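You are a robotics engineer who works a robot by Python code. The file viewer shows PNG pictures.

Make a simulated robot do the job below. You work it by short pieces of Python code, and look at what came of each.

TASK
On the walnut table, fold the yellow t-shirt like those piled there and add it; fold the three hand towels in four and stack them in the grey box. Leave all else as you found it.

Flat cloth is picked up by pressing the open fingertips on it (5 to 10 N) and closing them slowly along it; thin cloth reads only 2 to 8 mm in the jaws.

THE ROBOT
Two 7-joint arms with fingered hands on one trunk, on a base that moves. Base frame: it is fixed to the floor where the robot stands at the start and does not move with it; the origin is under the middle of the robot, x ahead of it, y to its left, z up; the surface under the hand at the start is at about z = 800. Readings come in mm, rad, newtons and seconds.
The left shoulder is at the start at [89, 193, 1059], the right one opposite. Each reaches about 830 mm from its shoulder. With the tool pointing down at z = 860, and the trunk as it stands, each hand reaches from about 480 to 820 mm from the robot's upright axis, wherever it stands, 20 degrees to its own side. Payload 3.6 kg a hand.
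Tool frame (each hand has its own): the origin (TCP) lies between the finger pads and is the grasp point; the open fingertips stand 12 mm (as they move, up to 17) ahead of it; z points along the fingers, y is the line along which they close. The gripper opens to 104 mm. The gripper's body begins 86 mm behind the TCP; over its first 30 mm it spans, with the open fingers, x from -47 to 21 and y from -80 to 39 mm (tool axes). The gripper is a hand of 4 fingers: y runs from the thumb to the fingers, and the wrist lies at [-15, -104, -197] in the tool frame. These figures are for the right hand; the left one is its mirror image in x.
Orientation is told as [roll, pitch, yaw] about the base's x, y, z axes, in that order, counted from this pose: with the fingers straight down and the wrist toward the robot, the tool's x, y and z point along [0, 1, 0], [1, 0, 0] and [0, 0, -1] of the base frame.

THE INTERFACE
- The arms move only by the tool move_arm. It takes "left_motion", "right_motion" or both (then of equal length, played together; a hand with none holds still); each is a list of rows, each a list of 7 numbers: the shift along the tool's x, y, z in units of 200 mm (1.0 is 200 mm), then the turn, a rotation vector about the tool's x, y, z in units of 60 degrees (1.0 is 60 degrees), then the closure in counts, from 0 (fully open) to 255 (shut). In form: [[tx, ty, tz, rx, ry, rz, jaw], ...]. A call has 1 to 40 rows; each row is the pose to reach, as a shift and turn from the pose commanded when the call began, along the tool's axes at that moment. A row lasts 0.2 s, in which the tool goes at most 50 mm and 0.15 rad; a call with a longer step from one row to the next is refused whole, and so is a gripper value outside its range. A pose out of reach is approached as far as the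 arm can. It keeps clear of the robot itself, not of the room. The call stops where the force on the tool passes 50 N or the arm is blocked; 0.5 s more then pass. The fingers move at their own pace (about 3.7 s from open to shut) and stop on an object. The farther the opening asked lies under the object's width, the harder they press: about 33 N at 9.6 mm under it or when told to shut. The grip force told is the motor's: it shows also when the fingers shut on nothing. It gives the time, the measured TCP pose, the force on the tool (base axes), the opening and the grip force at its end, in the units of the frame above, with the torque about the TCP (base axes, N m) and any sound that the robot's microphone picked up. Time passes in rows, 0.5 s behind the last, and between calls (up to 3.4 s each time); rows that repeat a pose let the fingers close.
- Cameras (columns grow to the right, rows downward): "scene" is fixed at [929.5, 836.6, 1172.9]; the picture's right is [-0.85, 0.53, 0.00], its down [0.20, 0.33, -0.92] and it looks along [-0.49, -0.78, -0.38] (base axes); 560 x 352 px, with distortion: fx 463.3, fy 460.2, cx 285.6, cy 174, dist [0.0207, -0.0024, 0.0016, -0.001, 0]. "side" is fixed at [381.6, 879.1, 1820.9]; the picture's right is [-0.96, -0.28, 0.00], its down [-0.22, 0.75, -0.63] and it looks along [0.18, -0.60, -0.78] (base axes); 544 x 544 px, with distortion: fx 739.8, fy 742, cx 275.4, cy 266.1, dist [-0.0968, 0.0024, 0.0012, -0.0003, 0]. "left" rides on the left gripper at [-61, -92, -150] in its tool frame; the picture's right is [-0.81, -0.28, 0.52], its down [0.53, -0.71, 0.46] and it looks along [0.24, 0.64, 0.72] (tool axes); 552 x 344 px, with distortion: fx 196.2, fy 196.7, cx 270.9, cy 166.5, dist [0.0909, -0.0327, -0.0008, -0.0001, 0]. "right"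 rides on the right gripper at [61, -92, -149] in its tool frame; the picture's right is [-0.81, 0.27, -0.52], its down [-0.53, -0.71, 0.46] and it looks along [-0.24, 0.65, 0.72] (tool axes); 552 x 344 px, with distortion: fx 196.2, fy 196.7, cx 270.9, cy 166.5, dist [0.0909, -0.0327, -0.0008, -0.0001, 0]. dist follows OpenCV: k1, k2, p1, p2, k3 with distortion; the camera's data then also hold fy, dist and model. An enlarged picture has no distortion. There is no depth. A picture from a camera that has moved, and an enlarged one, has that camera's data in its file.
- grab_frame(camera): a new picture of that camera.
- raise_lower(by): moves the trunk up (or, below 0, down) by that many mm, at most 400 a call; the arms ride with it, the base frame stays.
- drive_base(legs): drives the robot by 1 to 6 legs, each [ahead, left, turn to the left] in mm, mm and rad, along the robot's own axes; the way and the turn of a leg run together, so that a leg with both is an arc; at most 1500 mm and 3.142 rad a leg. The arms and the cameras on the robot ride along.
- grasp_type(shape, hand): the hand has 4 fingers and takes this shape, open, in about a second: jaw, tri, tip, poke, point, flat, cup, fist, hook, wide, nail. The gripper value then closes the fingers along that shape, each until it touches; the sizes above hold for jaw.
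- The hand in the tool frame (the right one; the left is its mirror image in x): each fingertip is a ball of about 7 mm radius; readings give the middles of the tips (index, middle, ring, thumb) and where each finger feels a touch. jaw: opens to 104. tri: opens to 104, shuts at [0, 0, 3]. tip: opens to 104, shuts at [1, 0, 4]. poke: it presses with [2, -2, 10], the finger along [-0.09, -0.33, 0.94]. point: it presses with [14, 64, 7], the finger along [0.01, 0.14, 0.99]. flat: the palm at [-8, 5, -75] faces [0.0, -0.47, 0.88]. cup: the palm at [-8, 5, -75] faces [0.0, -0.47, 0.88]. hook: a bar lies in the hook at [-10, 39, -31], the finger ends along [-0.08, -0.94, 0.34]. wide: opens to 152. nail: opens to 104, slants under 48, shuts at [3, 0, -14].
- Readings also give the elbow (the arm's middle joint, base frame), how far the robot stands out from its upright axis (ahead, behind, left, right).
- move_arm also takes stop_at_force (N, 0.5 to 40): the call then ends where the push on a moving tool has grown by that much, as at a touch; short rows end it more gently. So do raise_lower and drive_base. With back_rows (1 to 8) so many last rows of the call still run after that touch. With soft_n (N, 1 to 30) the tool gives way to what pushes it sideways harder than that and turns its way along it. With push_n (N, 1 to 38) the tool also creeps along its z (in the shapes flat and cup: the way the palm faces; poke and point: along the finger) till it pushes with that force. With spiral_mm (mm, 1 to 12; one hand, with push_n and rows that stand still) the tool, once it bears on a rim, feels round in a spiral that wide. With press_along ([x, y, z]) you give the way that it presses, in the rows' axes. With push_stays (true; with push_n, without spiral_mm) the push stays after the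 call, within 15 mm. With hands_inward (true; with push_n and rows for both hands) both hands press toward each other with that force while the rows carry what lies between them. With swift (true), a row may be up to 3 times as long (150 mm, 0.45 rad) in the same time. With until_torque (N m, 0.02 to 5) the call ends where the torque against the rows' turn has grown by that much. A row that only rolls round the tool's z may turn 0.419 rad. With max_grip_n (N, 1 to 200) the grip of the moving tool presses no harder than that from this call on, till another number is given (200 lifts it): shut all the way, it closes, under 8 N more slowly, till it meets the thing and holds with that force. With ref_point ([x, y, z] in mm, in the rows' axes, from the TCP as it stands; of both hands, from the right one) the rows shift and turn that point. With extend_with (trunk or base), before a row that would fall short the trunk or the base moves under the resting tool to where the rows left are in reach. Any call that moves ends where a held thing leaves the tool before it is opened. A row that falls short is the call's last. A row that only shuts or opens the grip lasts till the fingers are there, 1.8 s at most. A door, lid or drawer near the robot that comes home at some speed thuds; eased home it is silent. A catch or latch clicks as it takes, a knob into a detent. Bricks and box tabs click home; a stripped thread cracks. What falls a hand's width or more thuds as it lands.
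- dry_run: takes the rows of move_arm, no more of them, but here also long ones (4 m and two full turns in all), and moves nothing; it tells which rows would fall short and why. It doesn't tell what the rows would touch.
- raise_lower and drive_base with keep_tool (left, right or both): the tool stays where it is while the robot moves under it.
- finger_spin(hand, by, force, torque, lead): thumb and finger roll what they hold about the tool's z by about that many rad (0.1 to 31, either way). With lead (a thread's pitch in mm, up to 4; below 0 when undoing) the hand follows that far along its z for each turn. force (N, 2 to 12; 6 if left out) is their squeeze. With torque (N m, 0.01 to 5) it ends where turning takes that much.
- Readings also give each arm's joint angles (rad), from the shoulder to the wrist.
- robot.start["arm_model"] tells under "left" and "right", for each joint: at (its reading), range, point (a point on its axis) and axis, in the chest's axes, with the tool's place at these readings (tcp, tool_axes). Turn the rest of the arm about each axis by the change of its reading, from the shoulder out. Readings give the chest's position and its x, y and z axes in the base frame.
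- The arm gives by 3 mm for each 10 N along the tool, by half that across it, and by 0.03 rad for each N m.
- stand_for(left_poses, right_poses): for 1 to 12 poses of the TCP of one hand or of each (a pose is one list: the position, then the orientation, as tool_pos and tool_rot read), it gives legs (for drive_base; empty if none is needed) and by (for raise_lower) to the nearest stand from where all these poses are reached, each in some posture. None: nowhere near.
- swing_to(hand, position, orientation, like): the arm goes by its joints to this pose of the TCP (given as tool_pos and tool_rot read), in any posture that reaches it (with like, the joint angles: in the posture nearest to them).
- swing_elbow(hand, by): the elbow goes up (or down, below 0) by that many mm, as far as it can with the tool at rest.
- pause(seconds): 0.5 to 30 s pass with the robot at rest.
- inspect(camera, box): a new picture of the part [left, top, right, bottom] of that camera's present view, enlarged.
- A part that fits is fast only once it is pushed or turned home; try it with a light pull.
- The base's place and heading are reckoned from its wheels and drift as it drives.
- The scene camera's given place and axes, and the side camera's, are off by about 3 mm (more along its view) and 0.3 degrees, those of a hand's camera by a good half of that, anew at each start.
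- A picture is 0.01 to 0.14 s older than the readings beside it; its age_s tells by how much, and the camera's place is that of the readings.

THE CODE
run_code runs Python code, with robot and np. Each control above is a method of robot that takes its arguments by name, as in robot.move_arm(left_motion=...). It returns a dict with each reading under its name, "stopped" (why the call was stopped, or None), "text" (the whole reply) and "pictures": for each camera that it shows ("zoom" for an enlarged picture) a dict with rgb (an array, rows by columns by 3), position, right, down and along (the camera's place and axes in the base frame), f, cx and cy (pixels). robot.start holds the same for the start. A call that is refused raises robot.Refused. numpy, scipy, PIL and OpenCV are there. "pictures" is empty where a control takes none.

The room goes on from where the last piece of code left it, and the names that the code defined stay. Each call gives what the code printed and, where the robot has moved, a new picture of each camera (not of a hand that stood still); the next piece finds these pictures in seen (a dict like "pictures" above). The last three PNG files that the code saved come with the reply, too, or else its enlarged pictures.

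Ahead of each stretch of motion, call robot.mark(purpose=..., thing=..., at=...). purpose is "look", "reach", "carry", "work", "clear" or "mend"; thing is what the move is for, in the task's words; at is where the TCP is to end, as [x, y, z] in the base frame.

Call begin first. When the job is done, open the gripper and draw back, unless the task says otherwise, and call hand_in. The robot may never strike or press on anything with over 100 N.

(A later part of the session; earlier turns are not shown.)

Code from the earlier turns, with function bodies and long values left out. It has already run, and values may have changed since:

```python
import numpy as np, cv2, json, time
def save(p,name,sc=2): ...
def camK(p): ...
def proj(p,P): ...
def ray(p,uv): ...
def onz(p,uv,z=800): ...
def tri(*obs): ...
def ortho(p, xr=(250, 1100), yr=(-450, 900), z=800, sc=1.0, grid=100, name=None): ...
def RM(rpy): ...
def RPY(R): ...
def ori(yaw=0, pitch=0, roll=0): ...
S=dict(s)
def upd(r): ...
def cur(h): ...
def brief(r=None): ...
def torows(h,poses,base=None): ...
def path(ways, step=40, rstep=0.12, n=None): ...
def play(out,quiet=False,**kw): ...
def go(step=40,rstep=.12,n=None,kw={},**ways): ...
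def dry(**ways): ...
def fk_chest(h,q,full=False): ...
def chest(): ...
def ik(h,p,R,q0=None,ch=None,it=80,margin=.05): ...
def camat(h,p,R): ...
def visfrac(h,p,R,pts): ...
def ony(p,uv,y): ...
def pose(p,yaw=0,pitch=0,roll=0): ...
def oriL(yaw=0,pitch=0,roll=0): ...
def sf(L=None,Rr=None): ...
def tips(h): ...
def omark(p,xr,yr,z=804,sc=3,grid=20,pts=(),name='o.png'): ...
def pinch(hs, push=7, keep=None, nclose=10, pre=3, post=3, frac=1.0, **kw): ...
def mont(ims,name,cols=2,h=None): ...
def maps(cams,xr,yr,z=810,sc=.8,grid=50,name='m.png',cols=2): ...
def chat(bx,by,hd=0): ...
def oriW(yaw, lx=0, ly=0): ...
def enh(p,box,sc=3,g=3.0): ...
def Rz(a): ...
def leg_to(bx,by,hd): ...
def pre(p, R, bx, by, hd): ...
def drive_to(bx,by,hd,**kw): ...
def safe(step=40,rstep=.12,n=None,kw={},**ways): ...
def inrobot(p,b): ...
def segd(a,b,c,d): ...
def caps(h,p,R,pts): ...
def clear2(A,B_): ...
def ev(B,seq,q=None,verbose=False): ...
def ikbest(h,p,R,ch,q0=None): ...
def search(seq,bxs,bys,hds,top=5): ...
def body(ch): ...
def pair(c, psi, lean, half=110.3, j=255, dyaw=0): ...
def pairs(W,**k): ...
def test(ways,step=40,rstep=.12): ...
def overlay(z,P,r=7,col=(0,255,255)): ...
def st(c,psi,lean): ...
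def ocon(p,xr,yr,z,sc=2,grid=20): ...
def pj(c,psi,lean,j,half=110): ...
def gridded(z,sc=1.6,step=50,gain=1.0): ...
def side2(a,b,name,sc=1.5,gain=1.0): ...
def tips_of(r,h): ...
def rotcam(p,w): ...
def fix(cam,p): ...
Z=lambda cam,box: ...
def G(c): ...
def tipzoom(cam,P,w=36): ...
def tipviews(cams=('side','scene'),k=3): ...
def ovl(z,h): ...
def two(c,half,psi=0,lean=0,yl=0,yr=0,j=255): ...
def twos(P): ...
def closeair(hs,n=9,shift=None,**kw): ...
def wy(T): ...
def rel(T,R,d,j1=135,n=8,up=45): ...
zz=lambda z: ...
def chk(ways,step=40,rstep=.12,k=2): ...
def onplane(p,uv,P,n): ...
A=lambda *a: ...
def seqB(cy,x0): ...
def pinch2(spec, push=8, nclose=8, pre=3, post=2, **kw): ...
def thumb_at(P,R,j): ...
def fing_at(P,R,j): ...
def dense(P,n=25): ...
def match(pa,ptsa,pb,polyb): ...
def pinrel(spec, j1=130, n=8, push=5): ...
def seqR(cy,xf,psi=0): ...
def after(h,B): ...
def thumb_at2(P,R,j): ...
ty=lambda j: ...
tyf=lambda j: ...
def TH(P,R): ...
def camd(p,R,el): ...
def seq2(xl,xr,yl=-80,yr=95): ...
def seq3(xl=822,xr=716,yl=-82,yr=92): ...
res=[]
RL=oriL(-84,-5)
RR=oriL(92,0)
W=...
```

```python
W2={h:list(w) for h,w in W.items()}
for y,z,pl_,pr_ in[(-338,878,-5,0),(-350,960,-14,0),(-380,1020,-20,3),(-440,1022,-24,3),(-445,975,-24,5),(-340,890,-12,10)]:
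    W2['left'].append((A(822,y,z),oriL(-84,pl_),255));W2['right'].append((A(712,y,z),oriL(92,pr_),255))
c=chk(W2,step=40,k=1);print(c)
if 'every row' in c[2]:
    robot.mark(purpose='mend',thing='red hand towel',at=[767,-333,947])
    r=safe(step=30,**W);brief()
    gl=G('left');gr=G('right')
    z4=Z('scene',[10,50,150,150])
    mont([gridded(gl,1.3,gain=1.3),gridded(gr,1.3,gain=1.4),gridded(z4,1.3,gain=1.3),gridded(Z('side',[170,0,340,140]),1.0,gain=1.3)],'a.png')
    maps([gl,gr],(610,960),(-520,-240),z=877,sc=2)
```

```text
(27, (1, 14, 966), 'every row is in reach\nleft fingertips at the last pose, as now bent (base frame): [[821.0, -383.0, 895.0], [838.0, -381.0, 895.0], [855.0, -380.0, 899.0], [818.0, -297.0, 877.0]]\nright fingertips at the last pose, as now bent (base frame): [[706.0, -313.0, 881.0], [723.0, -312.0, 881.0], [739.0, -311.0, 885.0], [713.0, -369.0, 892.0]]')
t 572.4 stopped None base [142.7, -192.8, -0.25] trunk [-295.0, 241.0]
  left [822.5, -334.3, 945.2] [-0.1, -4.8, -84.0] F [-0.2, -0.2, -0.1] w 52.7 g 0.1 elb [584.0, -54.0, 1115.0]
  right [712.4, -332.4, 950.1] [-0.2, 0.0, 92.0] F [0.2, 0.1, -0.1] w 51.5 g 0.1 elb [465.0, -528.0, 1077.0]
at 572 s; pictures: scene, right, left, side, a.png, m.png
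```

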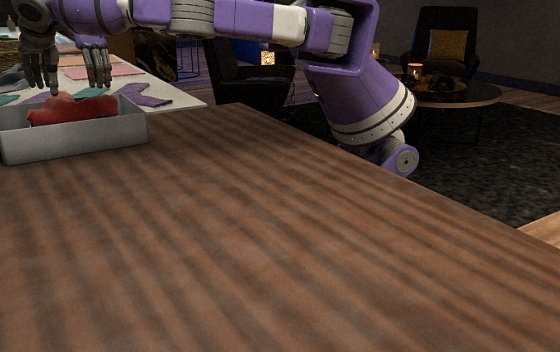

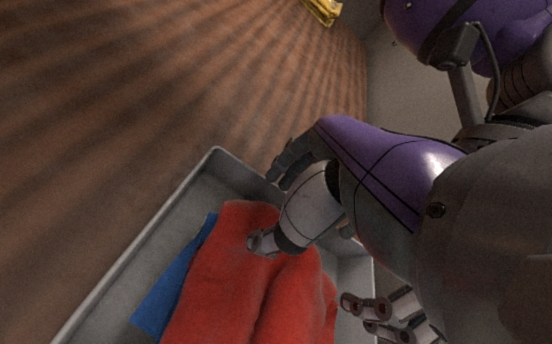

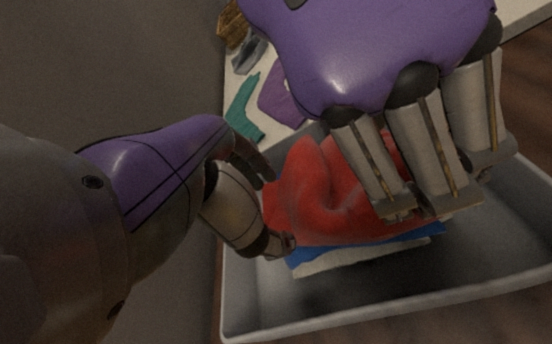

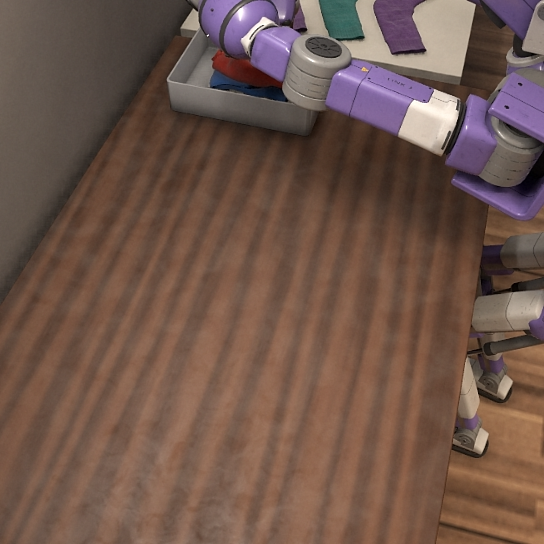

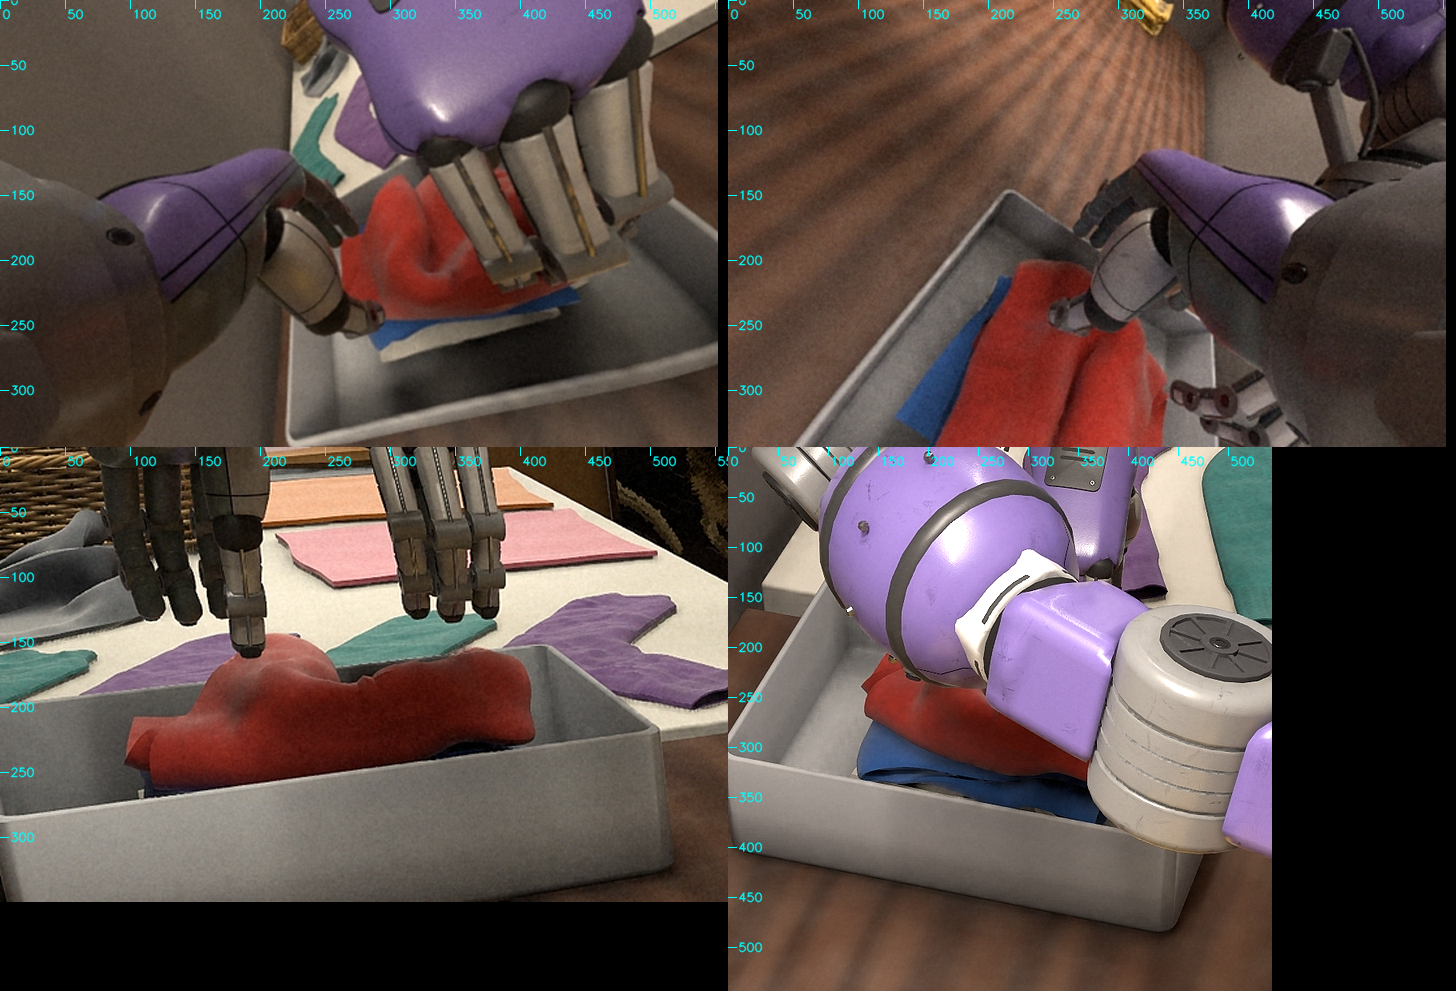

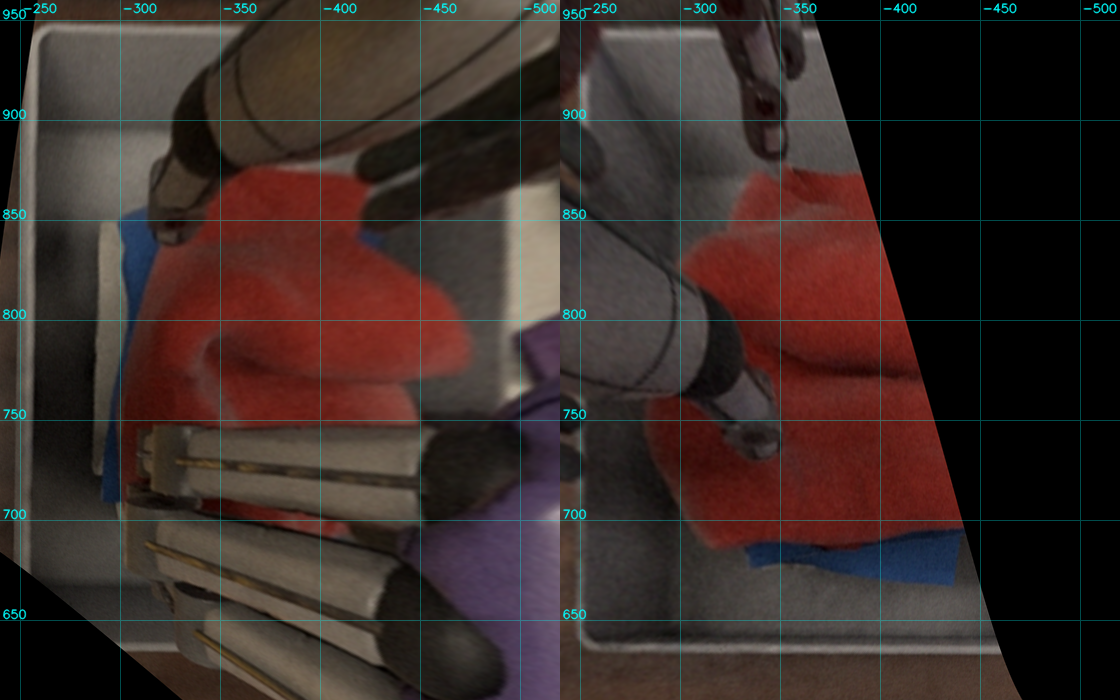

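```python
robot.mark(purpose='mend',thing='red hand towel',at=[767,-331,880])
RL=oriL(-86,-10);RR=oriL(90,5)
r=safe(step=16,left=[(A(823,-331,915),RL,128),(A(823,-332,878),RL,128)],right=[(A(712,-328,920),RR,128),(A(712,-328,884),RR,128)],kw={});brief()
print(np.round(tips('left')),np.round(tips('right')))
gl=Z('left',[180,120,480,320]);gr=Z('right',[150,120,420,344]);z4=Z('scene',[10,60,150,150])
mont([gridded(gl,1.4,gain=1.6),gridded(gr,1.4,gain=1.6),gridded(z4,1.4,gain=1.5)],'a.png')
```

```text
t 574.0 stopped None base [142.7, -192.8, -0.25] trunk [-295.0, 241.0]
  left [823.6, -332.5, 877.6] [0.2, -10.2, -85.9] F [-0.4, -0.2, 0.2] w 51.8 g 0.0 elb [589.0, -32.0, 1070.0]
  right [711.6, -327.9, 883.9] [0.3, 4.7, 90.0] F [0.6, 0.3, 0.6] w 51.5 g 0.2 elb [464.0, -528.0, 1047.0]
[[ 820. -365.  879.]
 [ 837. -365.  880.]
 [ 852. -364.  884.]
 [ 821. -299.  869.]] [[ 706. -295.  877.]
 [ 722. -295.  878.]
 [ 740. -294.  881.]
 [ 713. -362.  883.]]
at 574 s; pictures: scene, right, left, side, a.png
```

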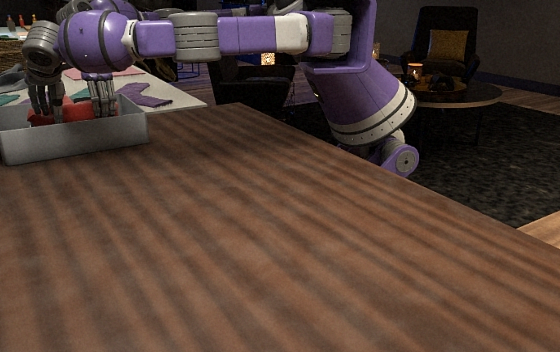

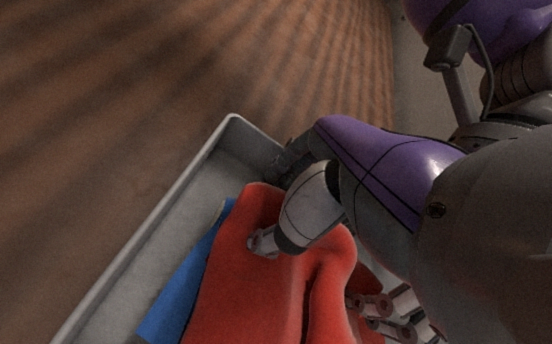

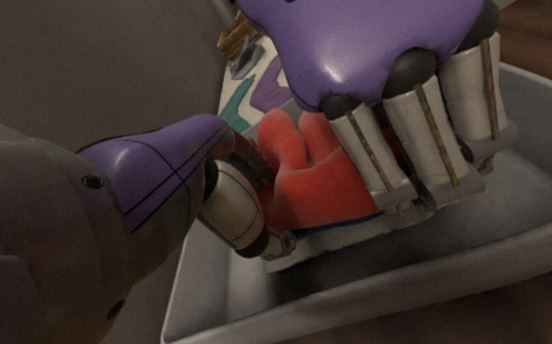

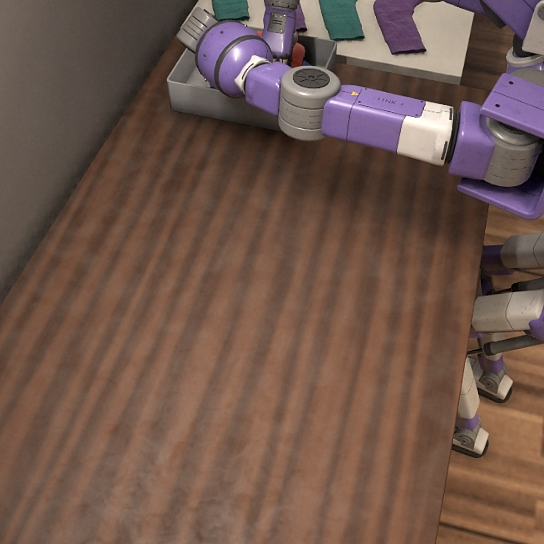

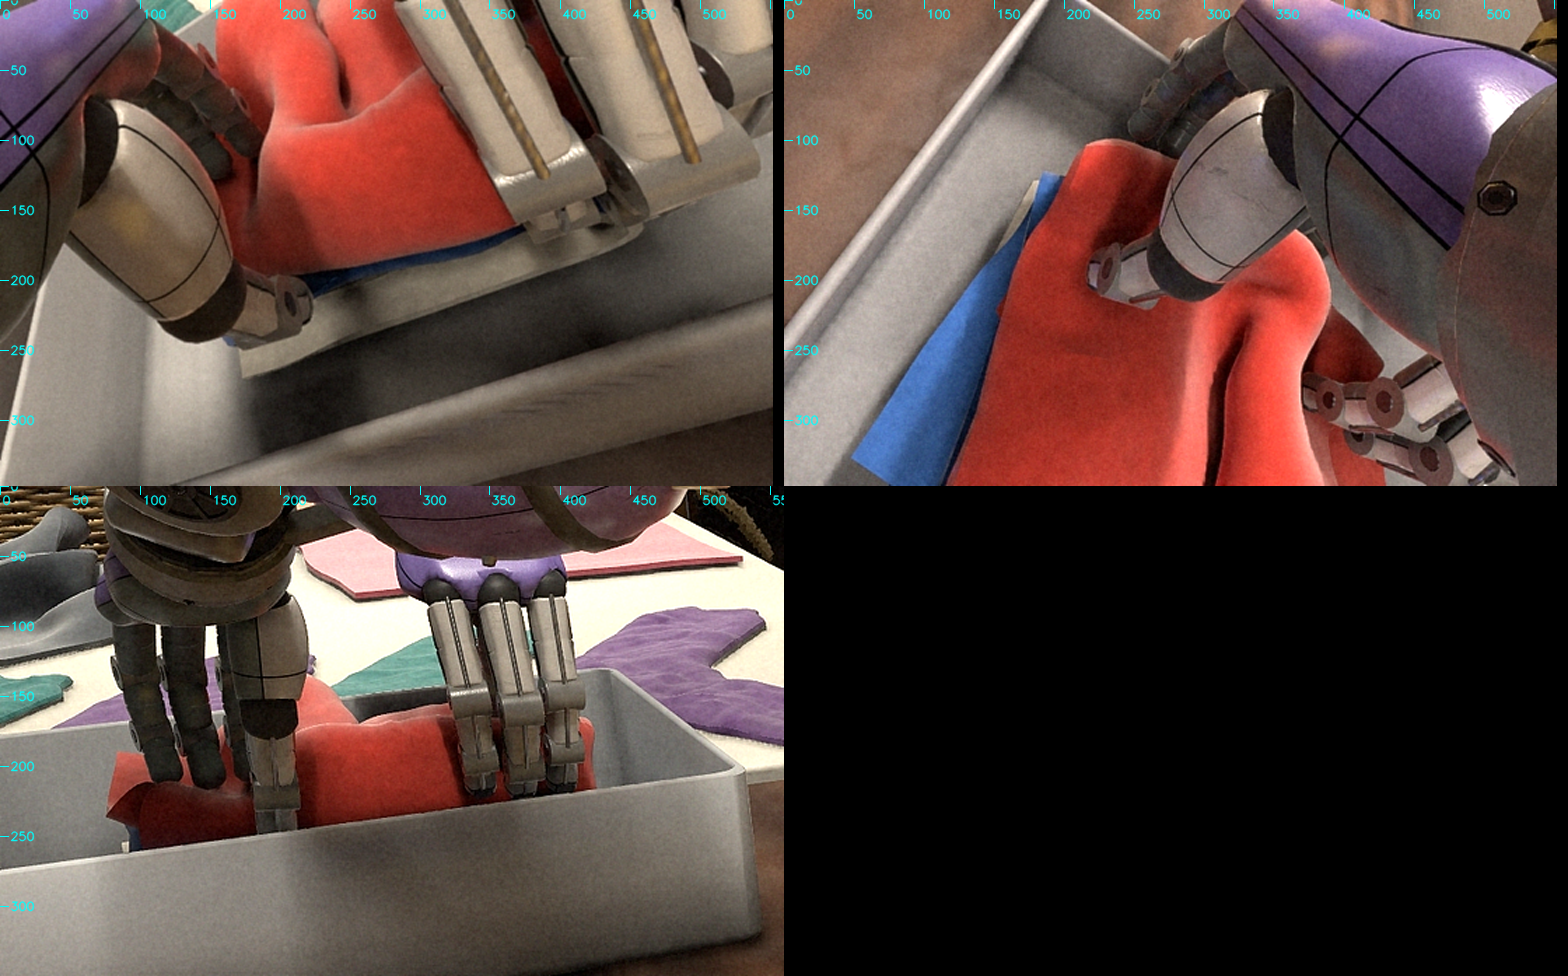

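```python
pl,pr=cur('left')[0],cur('right')[0]
out={'left':[(pl-zz(4.5),RL,128),(pl-zz(9),RL,128)],'right':[(pr-zz(1),RR,128),(pr-zz(2),RR,128)]}
for i in range(1,10):
    u=i/9;j=128+127*u
    out['left'].append((pl-zz(9+1*u)+A(0,-16*u,0),RL,j));out['right'].append((pr-zz(2)+A(0,-4*u,0),RR,j))
for h in out: out[h]+=[out[h][-1]]*3
r=play(out,quiet=True,max_grip_n=20);brief()
print(np.round(tips('left')),np.round(tips('right')),S['left_fingertips'],S['right_fingertips'])
gl=Z('left',[180,120,480,320]);gr=Z('right',[150,120,420,344]);z4=Z('scene',[10,60,150,150])
mont([gridded(gl,1.4,gain=1.6),gridded(gr,1.4,gain=1.6),gridded(z4,1.4,gain=1.5),gridded(Z('left',[235,170,335,260]),1.4,gain=2)],'a.png')
```

```text
t 577.1 stopped None base [142.7, -192.8, -0.25] trunk [-295.0, 241.0]
  left [823.0, -347.7, 868.4] [-0.2, -9.9, -85.9] F [-1.0, 1.2, 2.0] w 12.2 g 19.6 elb [588.0, -51.0, 1064.0]
  right [711.5, -331.3, 882.2] [0.1, 5.4, 90.0] F [1.3, 0.1, 1.0] w 13.6 g 20.2 elb [463.9, -529.0, 1047.0]
[[ 817. -363.  866.]
 [ 834. -361.  866.]
 [ 852. -355.  871.]
 [ 821. -341.  867.]] [[ 704. -315.  877.]
 [ 723. -317.  876.]
 [ 740. -322.  881.]
 [ 711. -337.  883.]] [[-7.0, 13.9, 4.8], [10.2, 13.0, 4.5], [28.3, 9.1, -0.7], [-1.9, -6.9, -0.2]] [[7.7, 16.5, 3.9], [-11.2, 14.5, 4.9], [-28.3, 9.7, 0.0], [0.7, -6.0, -0.7]]
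at 577 s; pictures: scene, right, left, side, a.png
```

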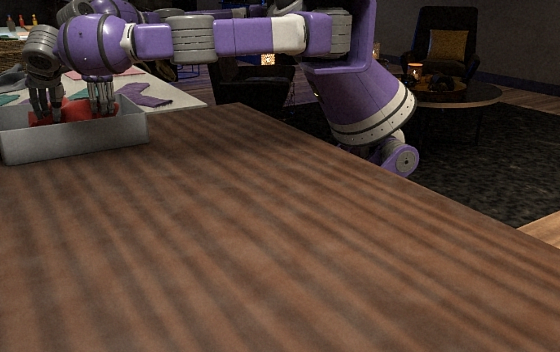

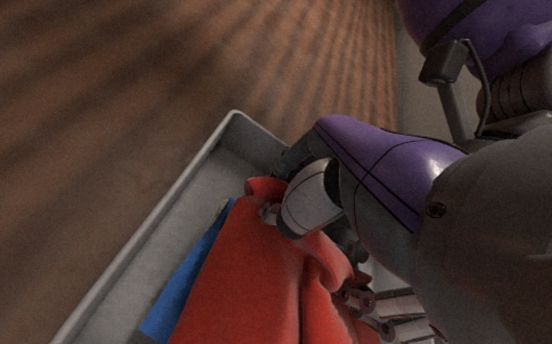

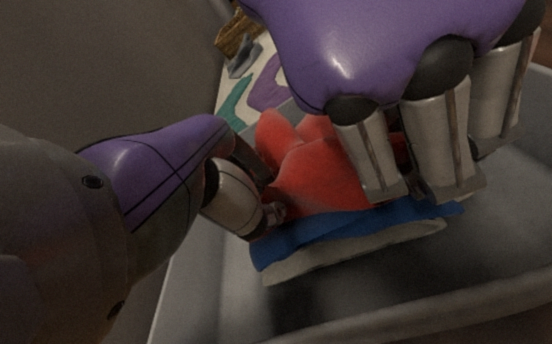

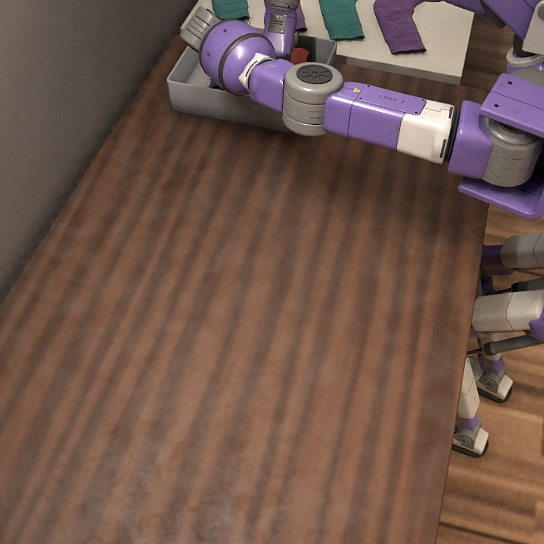

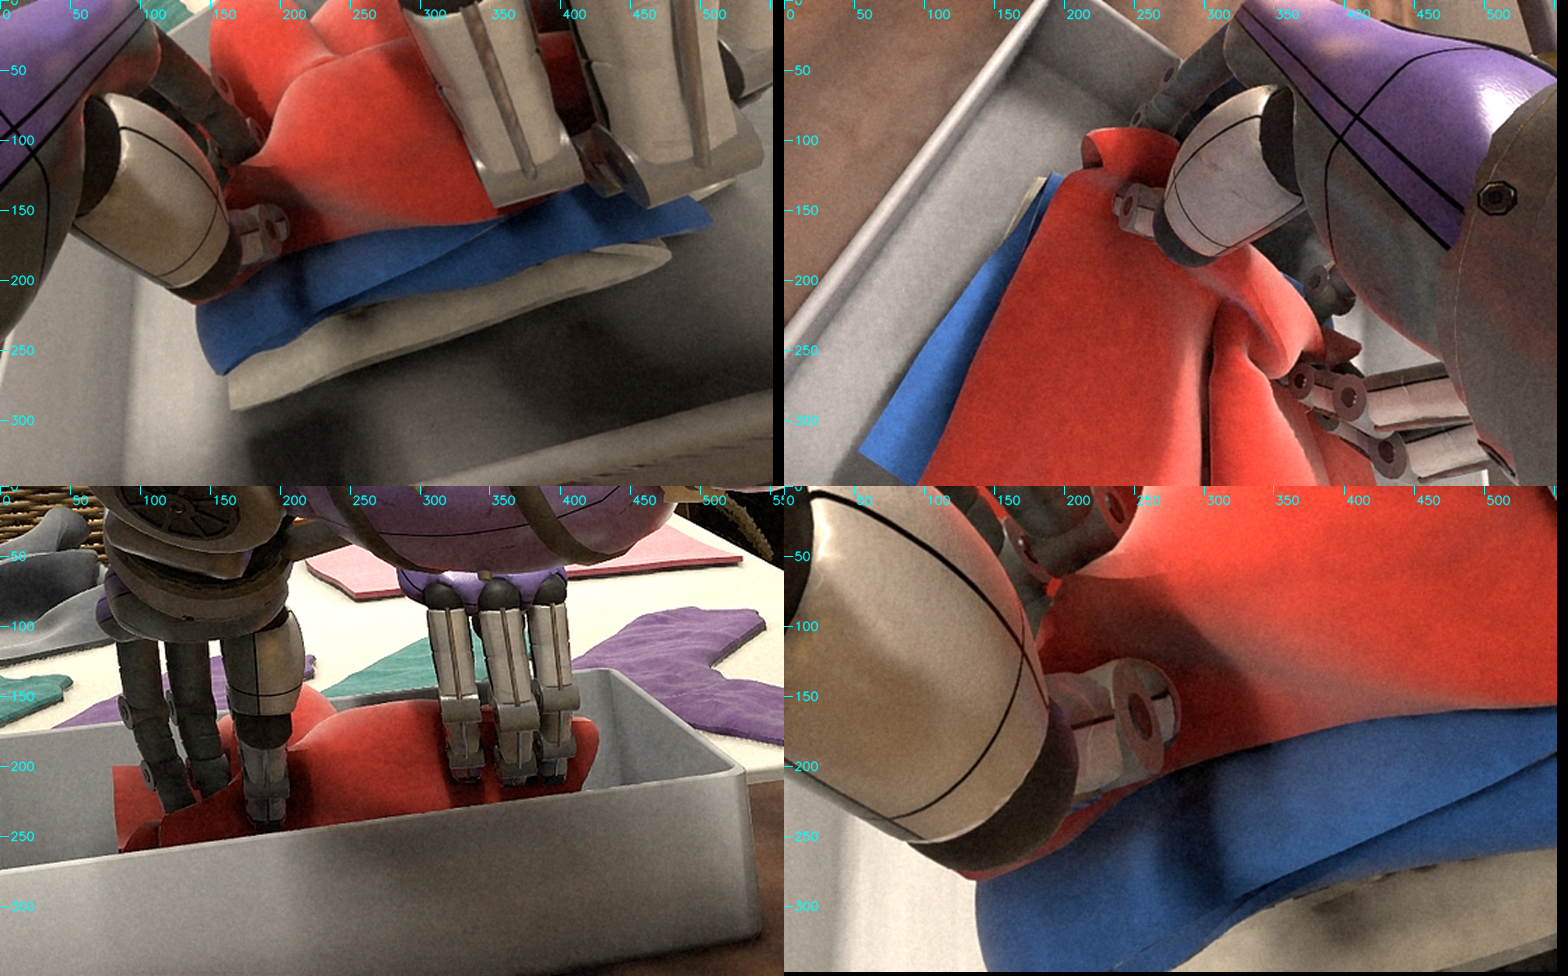

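```python
robot.mark(purpose='mend',thing='red hand towel',at=[769,-425,1020])
W={'left':[(A(824,-346,900),oriL(-86,-10),255),(A(826,-365,950),oriL(-86,-14),255),(A(827,-400,995),oriL(-86,-20),255),(A(827,-425,1020),oriL(-86,-22),255)],
   'right':[(A(711,-335,905),oriL(90,5),255),(A(710,-362,951),oriL(90,4),255),(A(709,-400,996),oriL(90,3),255),(A(709,-425,1021),oriL(90,3),255)]}
c=chk(W,step=18,k=1);print(c)
r=safe(step=18,**W);brief()
gl=G('left');gr=G('right');z4=Z('scene',[0,20,150,150])
mont([gridded(gl,1.4,gain=1.6),gridded(gr,1.4,gain=1.6),gridded(z4,1.4,gain=1.5),gridded(Z('side',[170,0,340,140]),1.0,gain=1.3)],'a.png')
```

```text
(11, (4, 16, 986), 'left hand would fall short: row 11 (row 11: the arm is stretched; short by 13.0 mm and 0.017 rad; no clear posture reaches the last pose from here; it does with the base 71.0 mm ahead and -71.0 to the left; it does with the tool turned by [-0.349, -0.367, 0.14] rad about the base axes; with extend_with the robot looks for a place from which the rows are in reach)\nleft fingertips at the last pose, as now bent (base frame): [[820.0, -441.0, 1020.0], [838.0, -439.0, 1020.0], [855.0, -432.0, 1022.0], [824.0, -419.0, 1016.0]]\nright fingertips at the last pose, as now bent (base frame): [[703.0, -410.0, 1016.0], [720.0, -412.0, 1016.0], [737.0, -416.0, 1020.0], [708.0, -432.0, 1021.0]]')
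Traceback (most recent call last):
  File "code276", line 5, in <module>
    r=safe(step=18,**W);brief()
  File "code31", line 22, in safe
    raise RuntimeError(r['text'])
RuntimeError: left hand would fall short: row 11 (row 11: the arm is stretched; short by 13.0 mm and 0.017 rad; no clear posture reaches the last pose from here; it does with the base 71.0 mm ahead and -71.0 to the left; it does with the tool turned by [-0.349, -0.367, 0.14] rad about the base axes; with extend_with the robot looks for a place from which the rows are in reach)
left fingertips at the last pose, as now bent (base frame): [[820.0, -441.0, 1020.0], [838.0, -439.0, 1020.0], [855.0, -432.0, 1022.0], [824.0, -419.0, 1016.0]]
right fingertips at the last pose, as now bent (base frame): [[703.0, -410.0, 1016.0], [720.0, -412.0, 1016.0], [737.0, -416.0, 1020.0], [708.0, -432.0, 1021.0]]
at 577 s; pictures: scene, side
```

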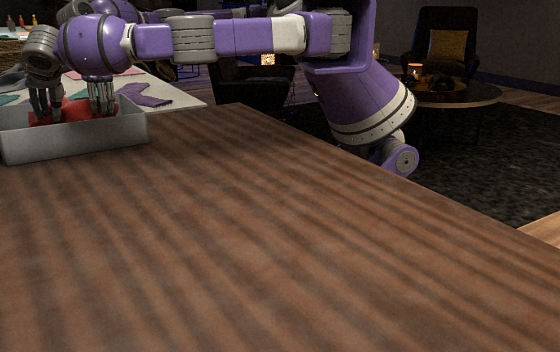

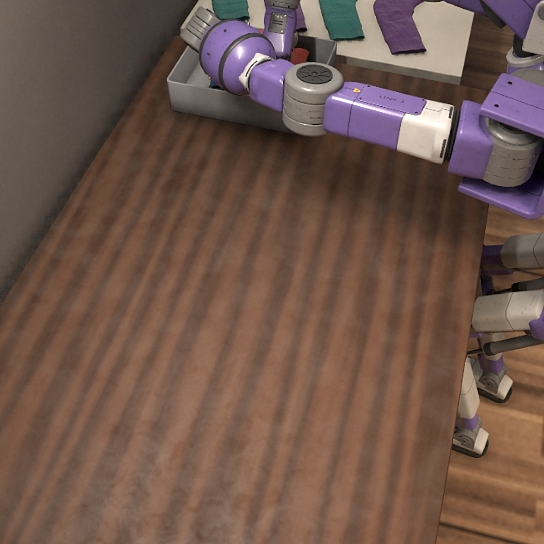

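```python
W={'left':[(A(823,-346,900),oriL(-85,-10),255),(A(822,-365,950),oriL(-84,-15),255),(A(821,-398,995),oriL(-82,-22),255),(A(820,-420,1020),oriL(-82,-25),255)],
   'right':[(A(710,-335,905),oriL(90,5),255),(A(706,-362,951),oriL(90,4),255),(A(703,-398,996),oriL(90,3),255),(A(702,-420,1021),oriL(90,3),255)]}
c=chk(W,step=18,k=1);print(c[:2],c[2][:200])
r=safe(step=18,**W);brief()
gl=G('left');gr=G('right');z4=Z('scene',[0,20,150,150])
mont([gridded(gl,1.4,gain=1.6),gridded(gr,1.4,gain=1.6),gridded(z4,1.4,gain=1.5),gridded(Z('side',[170,0,340,140]),1.0,gain=1.3)],'a.png')
```

```text
(11, (1, 16, 986)) every row is in reach
left fingertips at the last pose, as now bent (base frame): [[814.0, -436.0, 1021.0], [832.0, -433.0, 1021.0], [848.0, -425.0, 1023.0], [816.0, -415.0, 1016.0]]
right fingertips 
t 580.0 stopped None base [142.7, -192.9, -0.25] trunk [-295.0, 241.0]
  left [819.0, -421.1, 1019.7] [0.1, -25.2, -82.5] F [-3.2, 0.3, -1.6] w 11.5 g 20.2 elb [582.0, -68.0, 1114.0]
  right [701.6, -420.9, 1021.5] [-0.2, 2.9, 90.1] F [3.2, 0.0, 0.0] w 12.7 g 20.4 elb [448.0, -550.0, 1120.0]
at 581 s; pictures: scene, right, left, side, a.png
```

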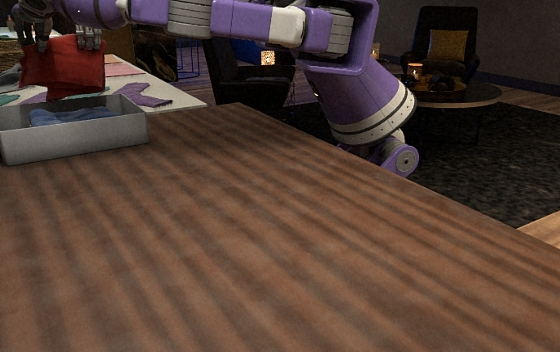

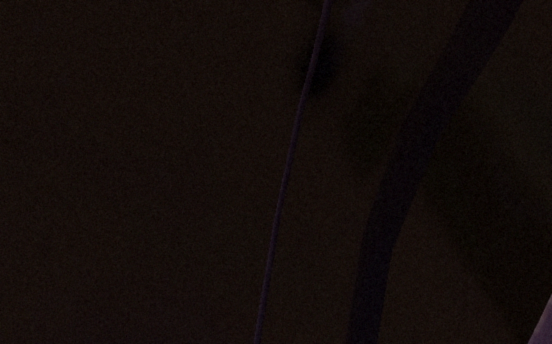

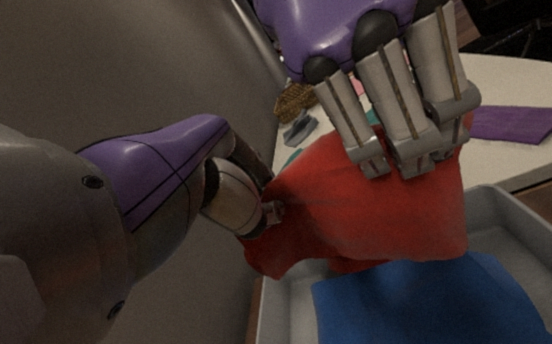

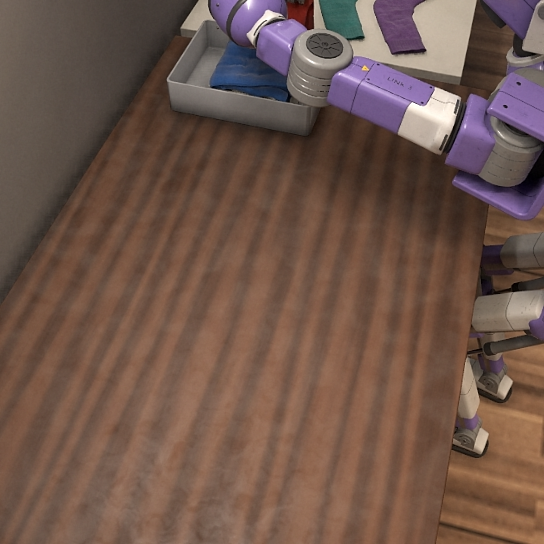

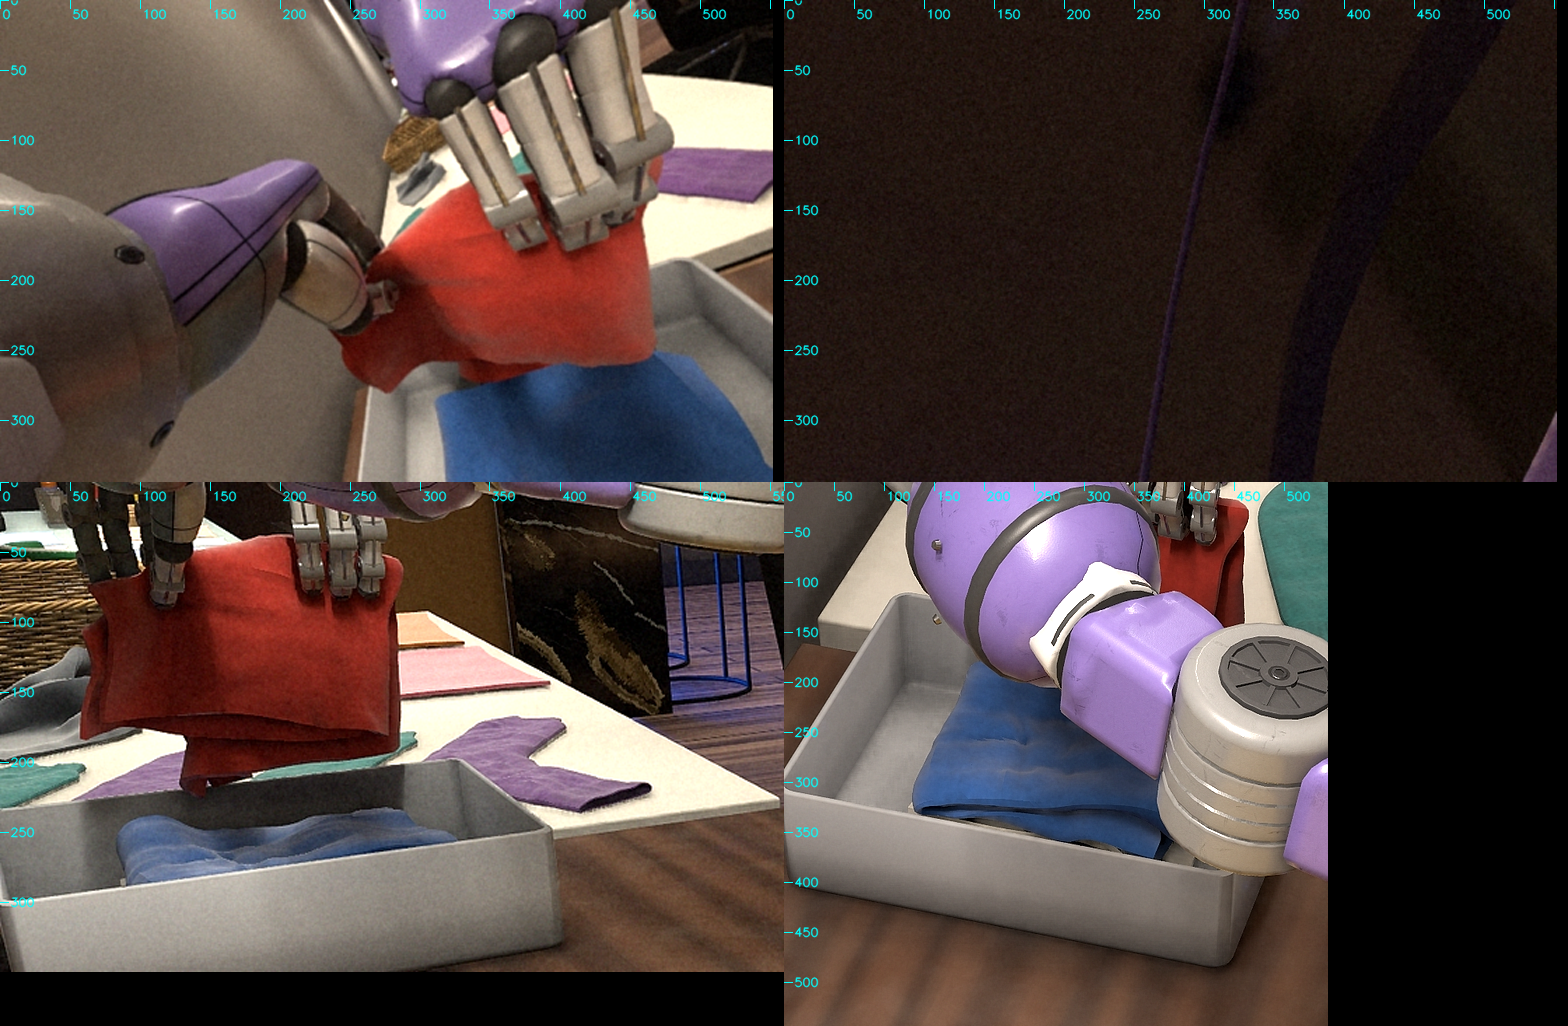

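```python
z4=Z('scene',[10,28,120,112]);gl=Z('left',[225,190,485,300])
side2(z4,gl,'a.png',sc=1.6,gain=1.9)
for h in('left','right'): print(h,np.round(proj(z4,tips(h)),0).tolist())
for yy in(-410,-425,-440):
    def ony(p,uv,y): C,v_=ray(p,uv);return C+v_*(y-C[1])/v_[1]
    print(yy,[np.round(ony(z4,uv,yy)).tolist() for uv in[(100,240),(280,240),(440,260)]])
```

```text
left [[186.0, 72.0], [158.0, 77.0], [126.0, 77.0], [191.0, 86.0]]
right [[416.0, 73.0], [387.0, 78.0], [355.0, 71.0], [399.0, 64.0]]
-410 [[879.0, -410.0, 937.0], [786.0, -410.0, 927.0], [697.0, -410.0, 905.0]]
-425 [[878.0, -425.0, 934.0], [784.0, -425.0, 924.0], [695.0, -425.0, 901.0]]
-440 [[877.0, -440.0, 931.0], [782.0, -440.0, 921.0], [692.0, -440.0, 898.0]]
at 581 s; pictures: a.png
```

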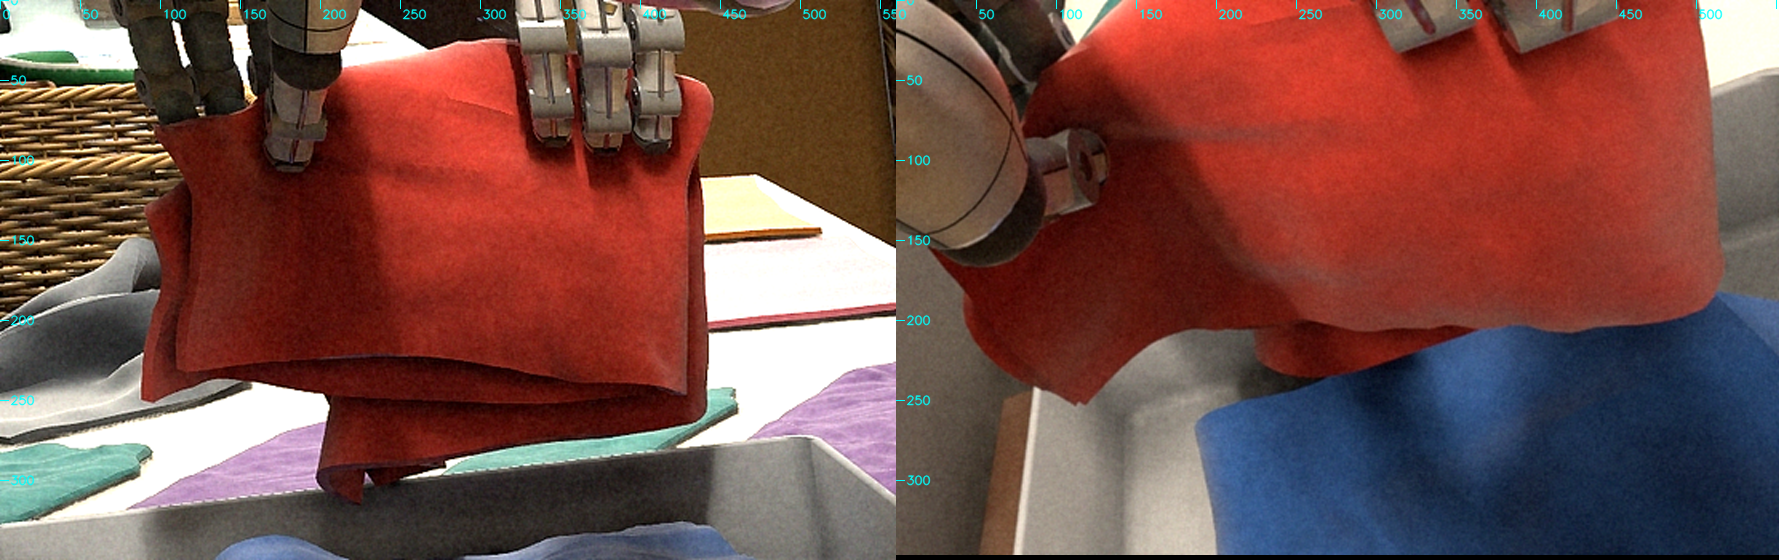

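```python
for nm,a,b in[('L4 far corner',(111,231),(116,251)),('L4 near corner',(428,244),(512,190)),('L4 mid',(250,222),(260,203)),('rear curl',(200,290),(226,222))]:
    X,e=tri((z4,a),(gl,b));print(nm,np.round(X),np.round(e[0],1))
X,e=tri((z4,(180,95)),(G('left'),proj(G('left'),tips('left')[3])));print('thumb',np.round(X),np.round(tips('left')[3]),e)
match(gl,[(150,215),(200,203),(300,206),(400,206),(480,200)],z4,[(111,231),(170,227),(240,221),(300,226),(370,238),(428,244)]);
```

```text
L4 far corner [ 871. -409.  940.] 1.5
L4 near corner [ 706. -398.  918.] 0.5
L4 mid [ 797. -412.  937.] 3.4
rear curl [ 829. -436.  896.] 2.0
thumb [ 822. -425. 1011.] [ 816. -416. 1017.] [0.5418471174298595, 0.5418471174299538]
(150, 215) [ 851. -423.  938.] 0.5 [150. 228.]
(200, 203) [ 822. -420.  938.] 0.6 [205. 224.]
(300, 206) [ 777. -405.  935.] 0.2 [295. 226.]
(400, 206) [ 743. -399.  926.] 0.7 [358. 236.]
(480, 200) [ 717. -396.  920.] 0.4 [409. 242.]
at 581 s; pictures: none, as the robot has not moved
```

```python
W={'left':[(A(819,-434,1005),oriL(-82,-25),255),(A(819,-437,962),oriL(-82,-25),255),(A(821,-408,942),oriL(-83,-24),255),(A(823,-370,915),oriL(-85,-22),255),(A(824,-350,882),oriL(-86,-20),255)],
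   'right':[(A(705,-448,1005),oriL(91,3),255),(A(705,-453,962),oriL(91,4),255),(A(707,-412,948),oriL(90,7),255),(A(710,-366,922),oriL(90,11),255),(A(711,-342,889),oriL(90,14),255)]}
c=chk(W,step=14,k=1);print(c[:2],c[2][:200])
robot.mark(purpose='carry',thing='red hand towel',at=[767,-346,885])
r=safe(step=14,**W);brief()
gl=G('left');gr=G('right');z4=Z('scene',[0,50,150,150])
mont([gridded(gl,1.4,gain=1.6),gridded(gr,1.4,gain=1.6),gridded(z4,1.4,gain=1.5),gridded(Z('side',[170,0,340,140]),1.0,gain=1.3)],'a.png')
```

```text
(17, (0, 17, 972)) every row is in reach
left fingertips at the last pose, as now bent (base frame): [[820.0, -365.0, 883.0], [836.0, -362.0, 882.0], [852.0, -355.0, 883.0], [822.0, -344.0, 879.0]]
right fingertips at t
t 584.9 stopped None base [142.7, -192.8, -0.25] trunk [-295.0, 241.0]
  left [824.1, -349.4, 882.2] [0.1, -19.7, -85.8] F [-0.7, -0.4, 0.1] w 11.3 g 20.4 elb [589.0, -20.0, 1050.0]
  right [710.8, -341.7, 888.3] [0.2, 13.8, 90.0] F [0.8, -0.2, 0.5] w 11.3 g 20.1 elb [468.0, -520.0, 1065.0]
at 587 s; pictures: scene, right, left, side, a.png
```

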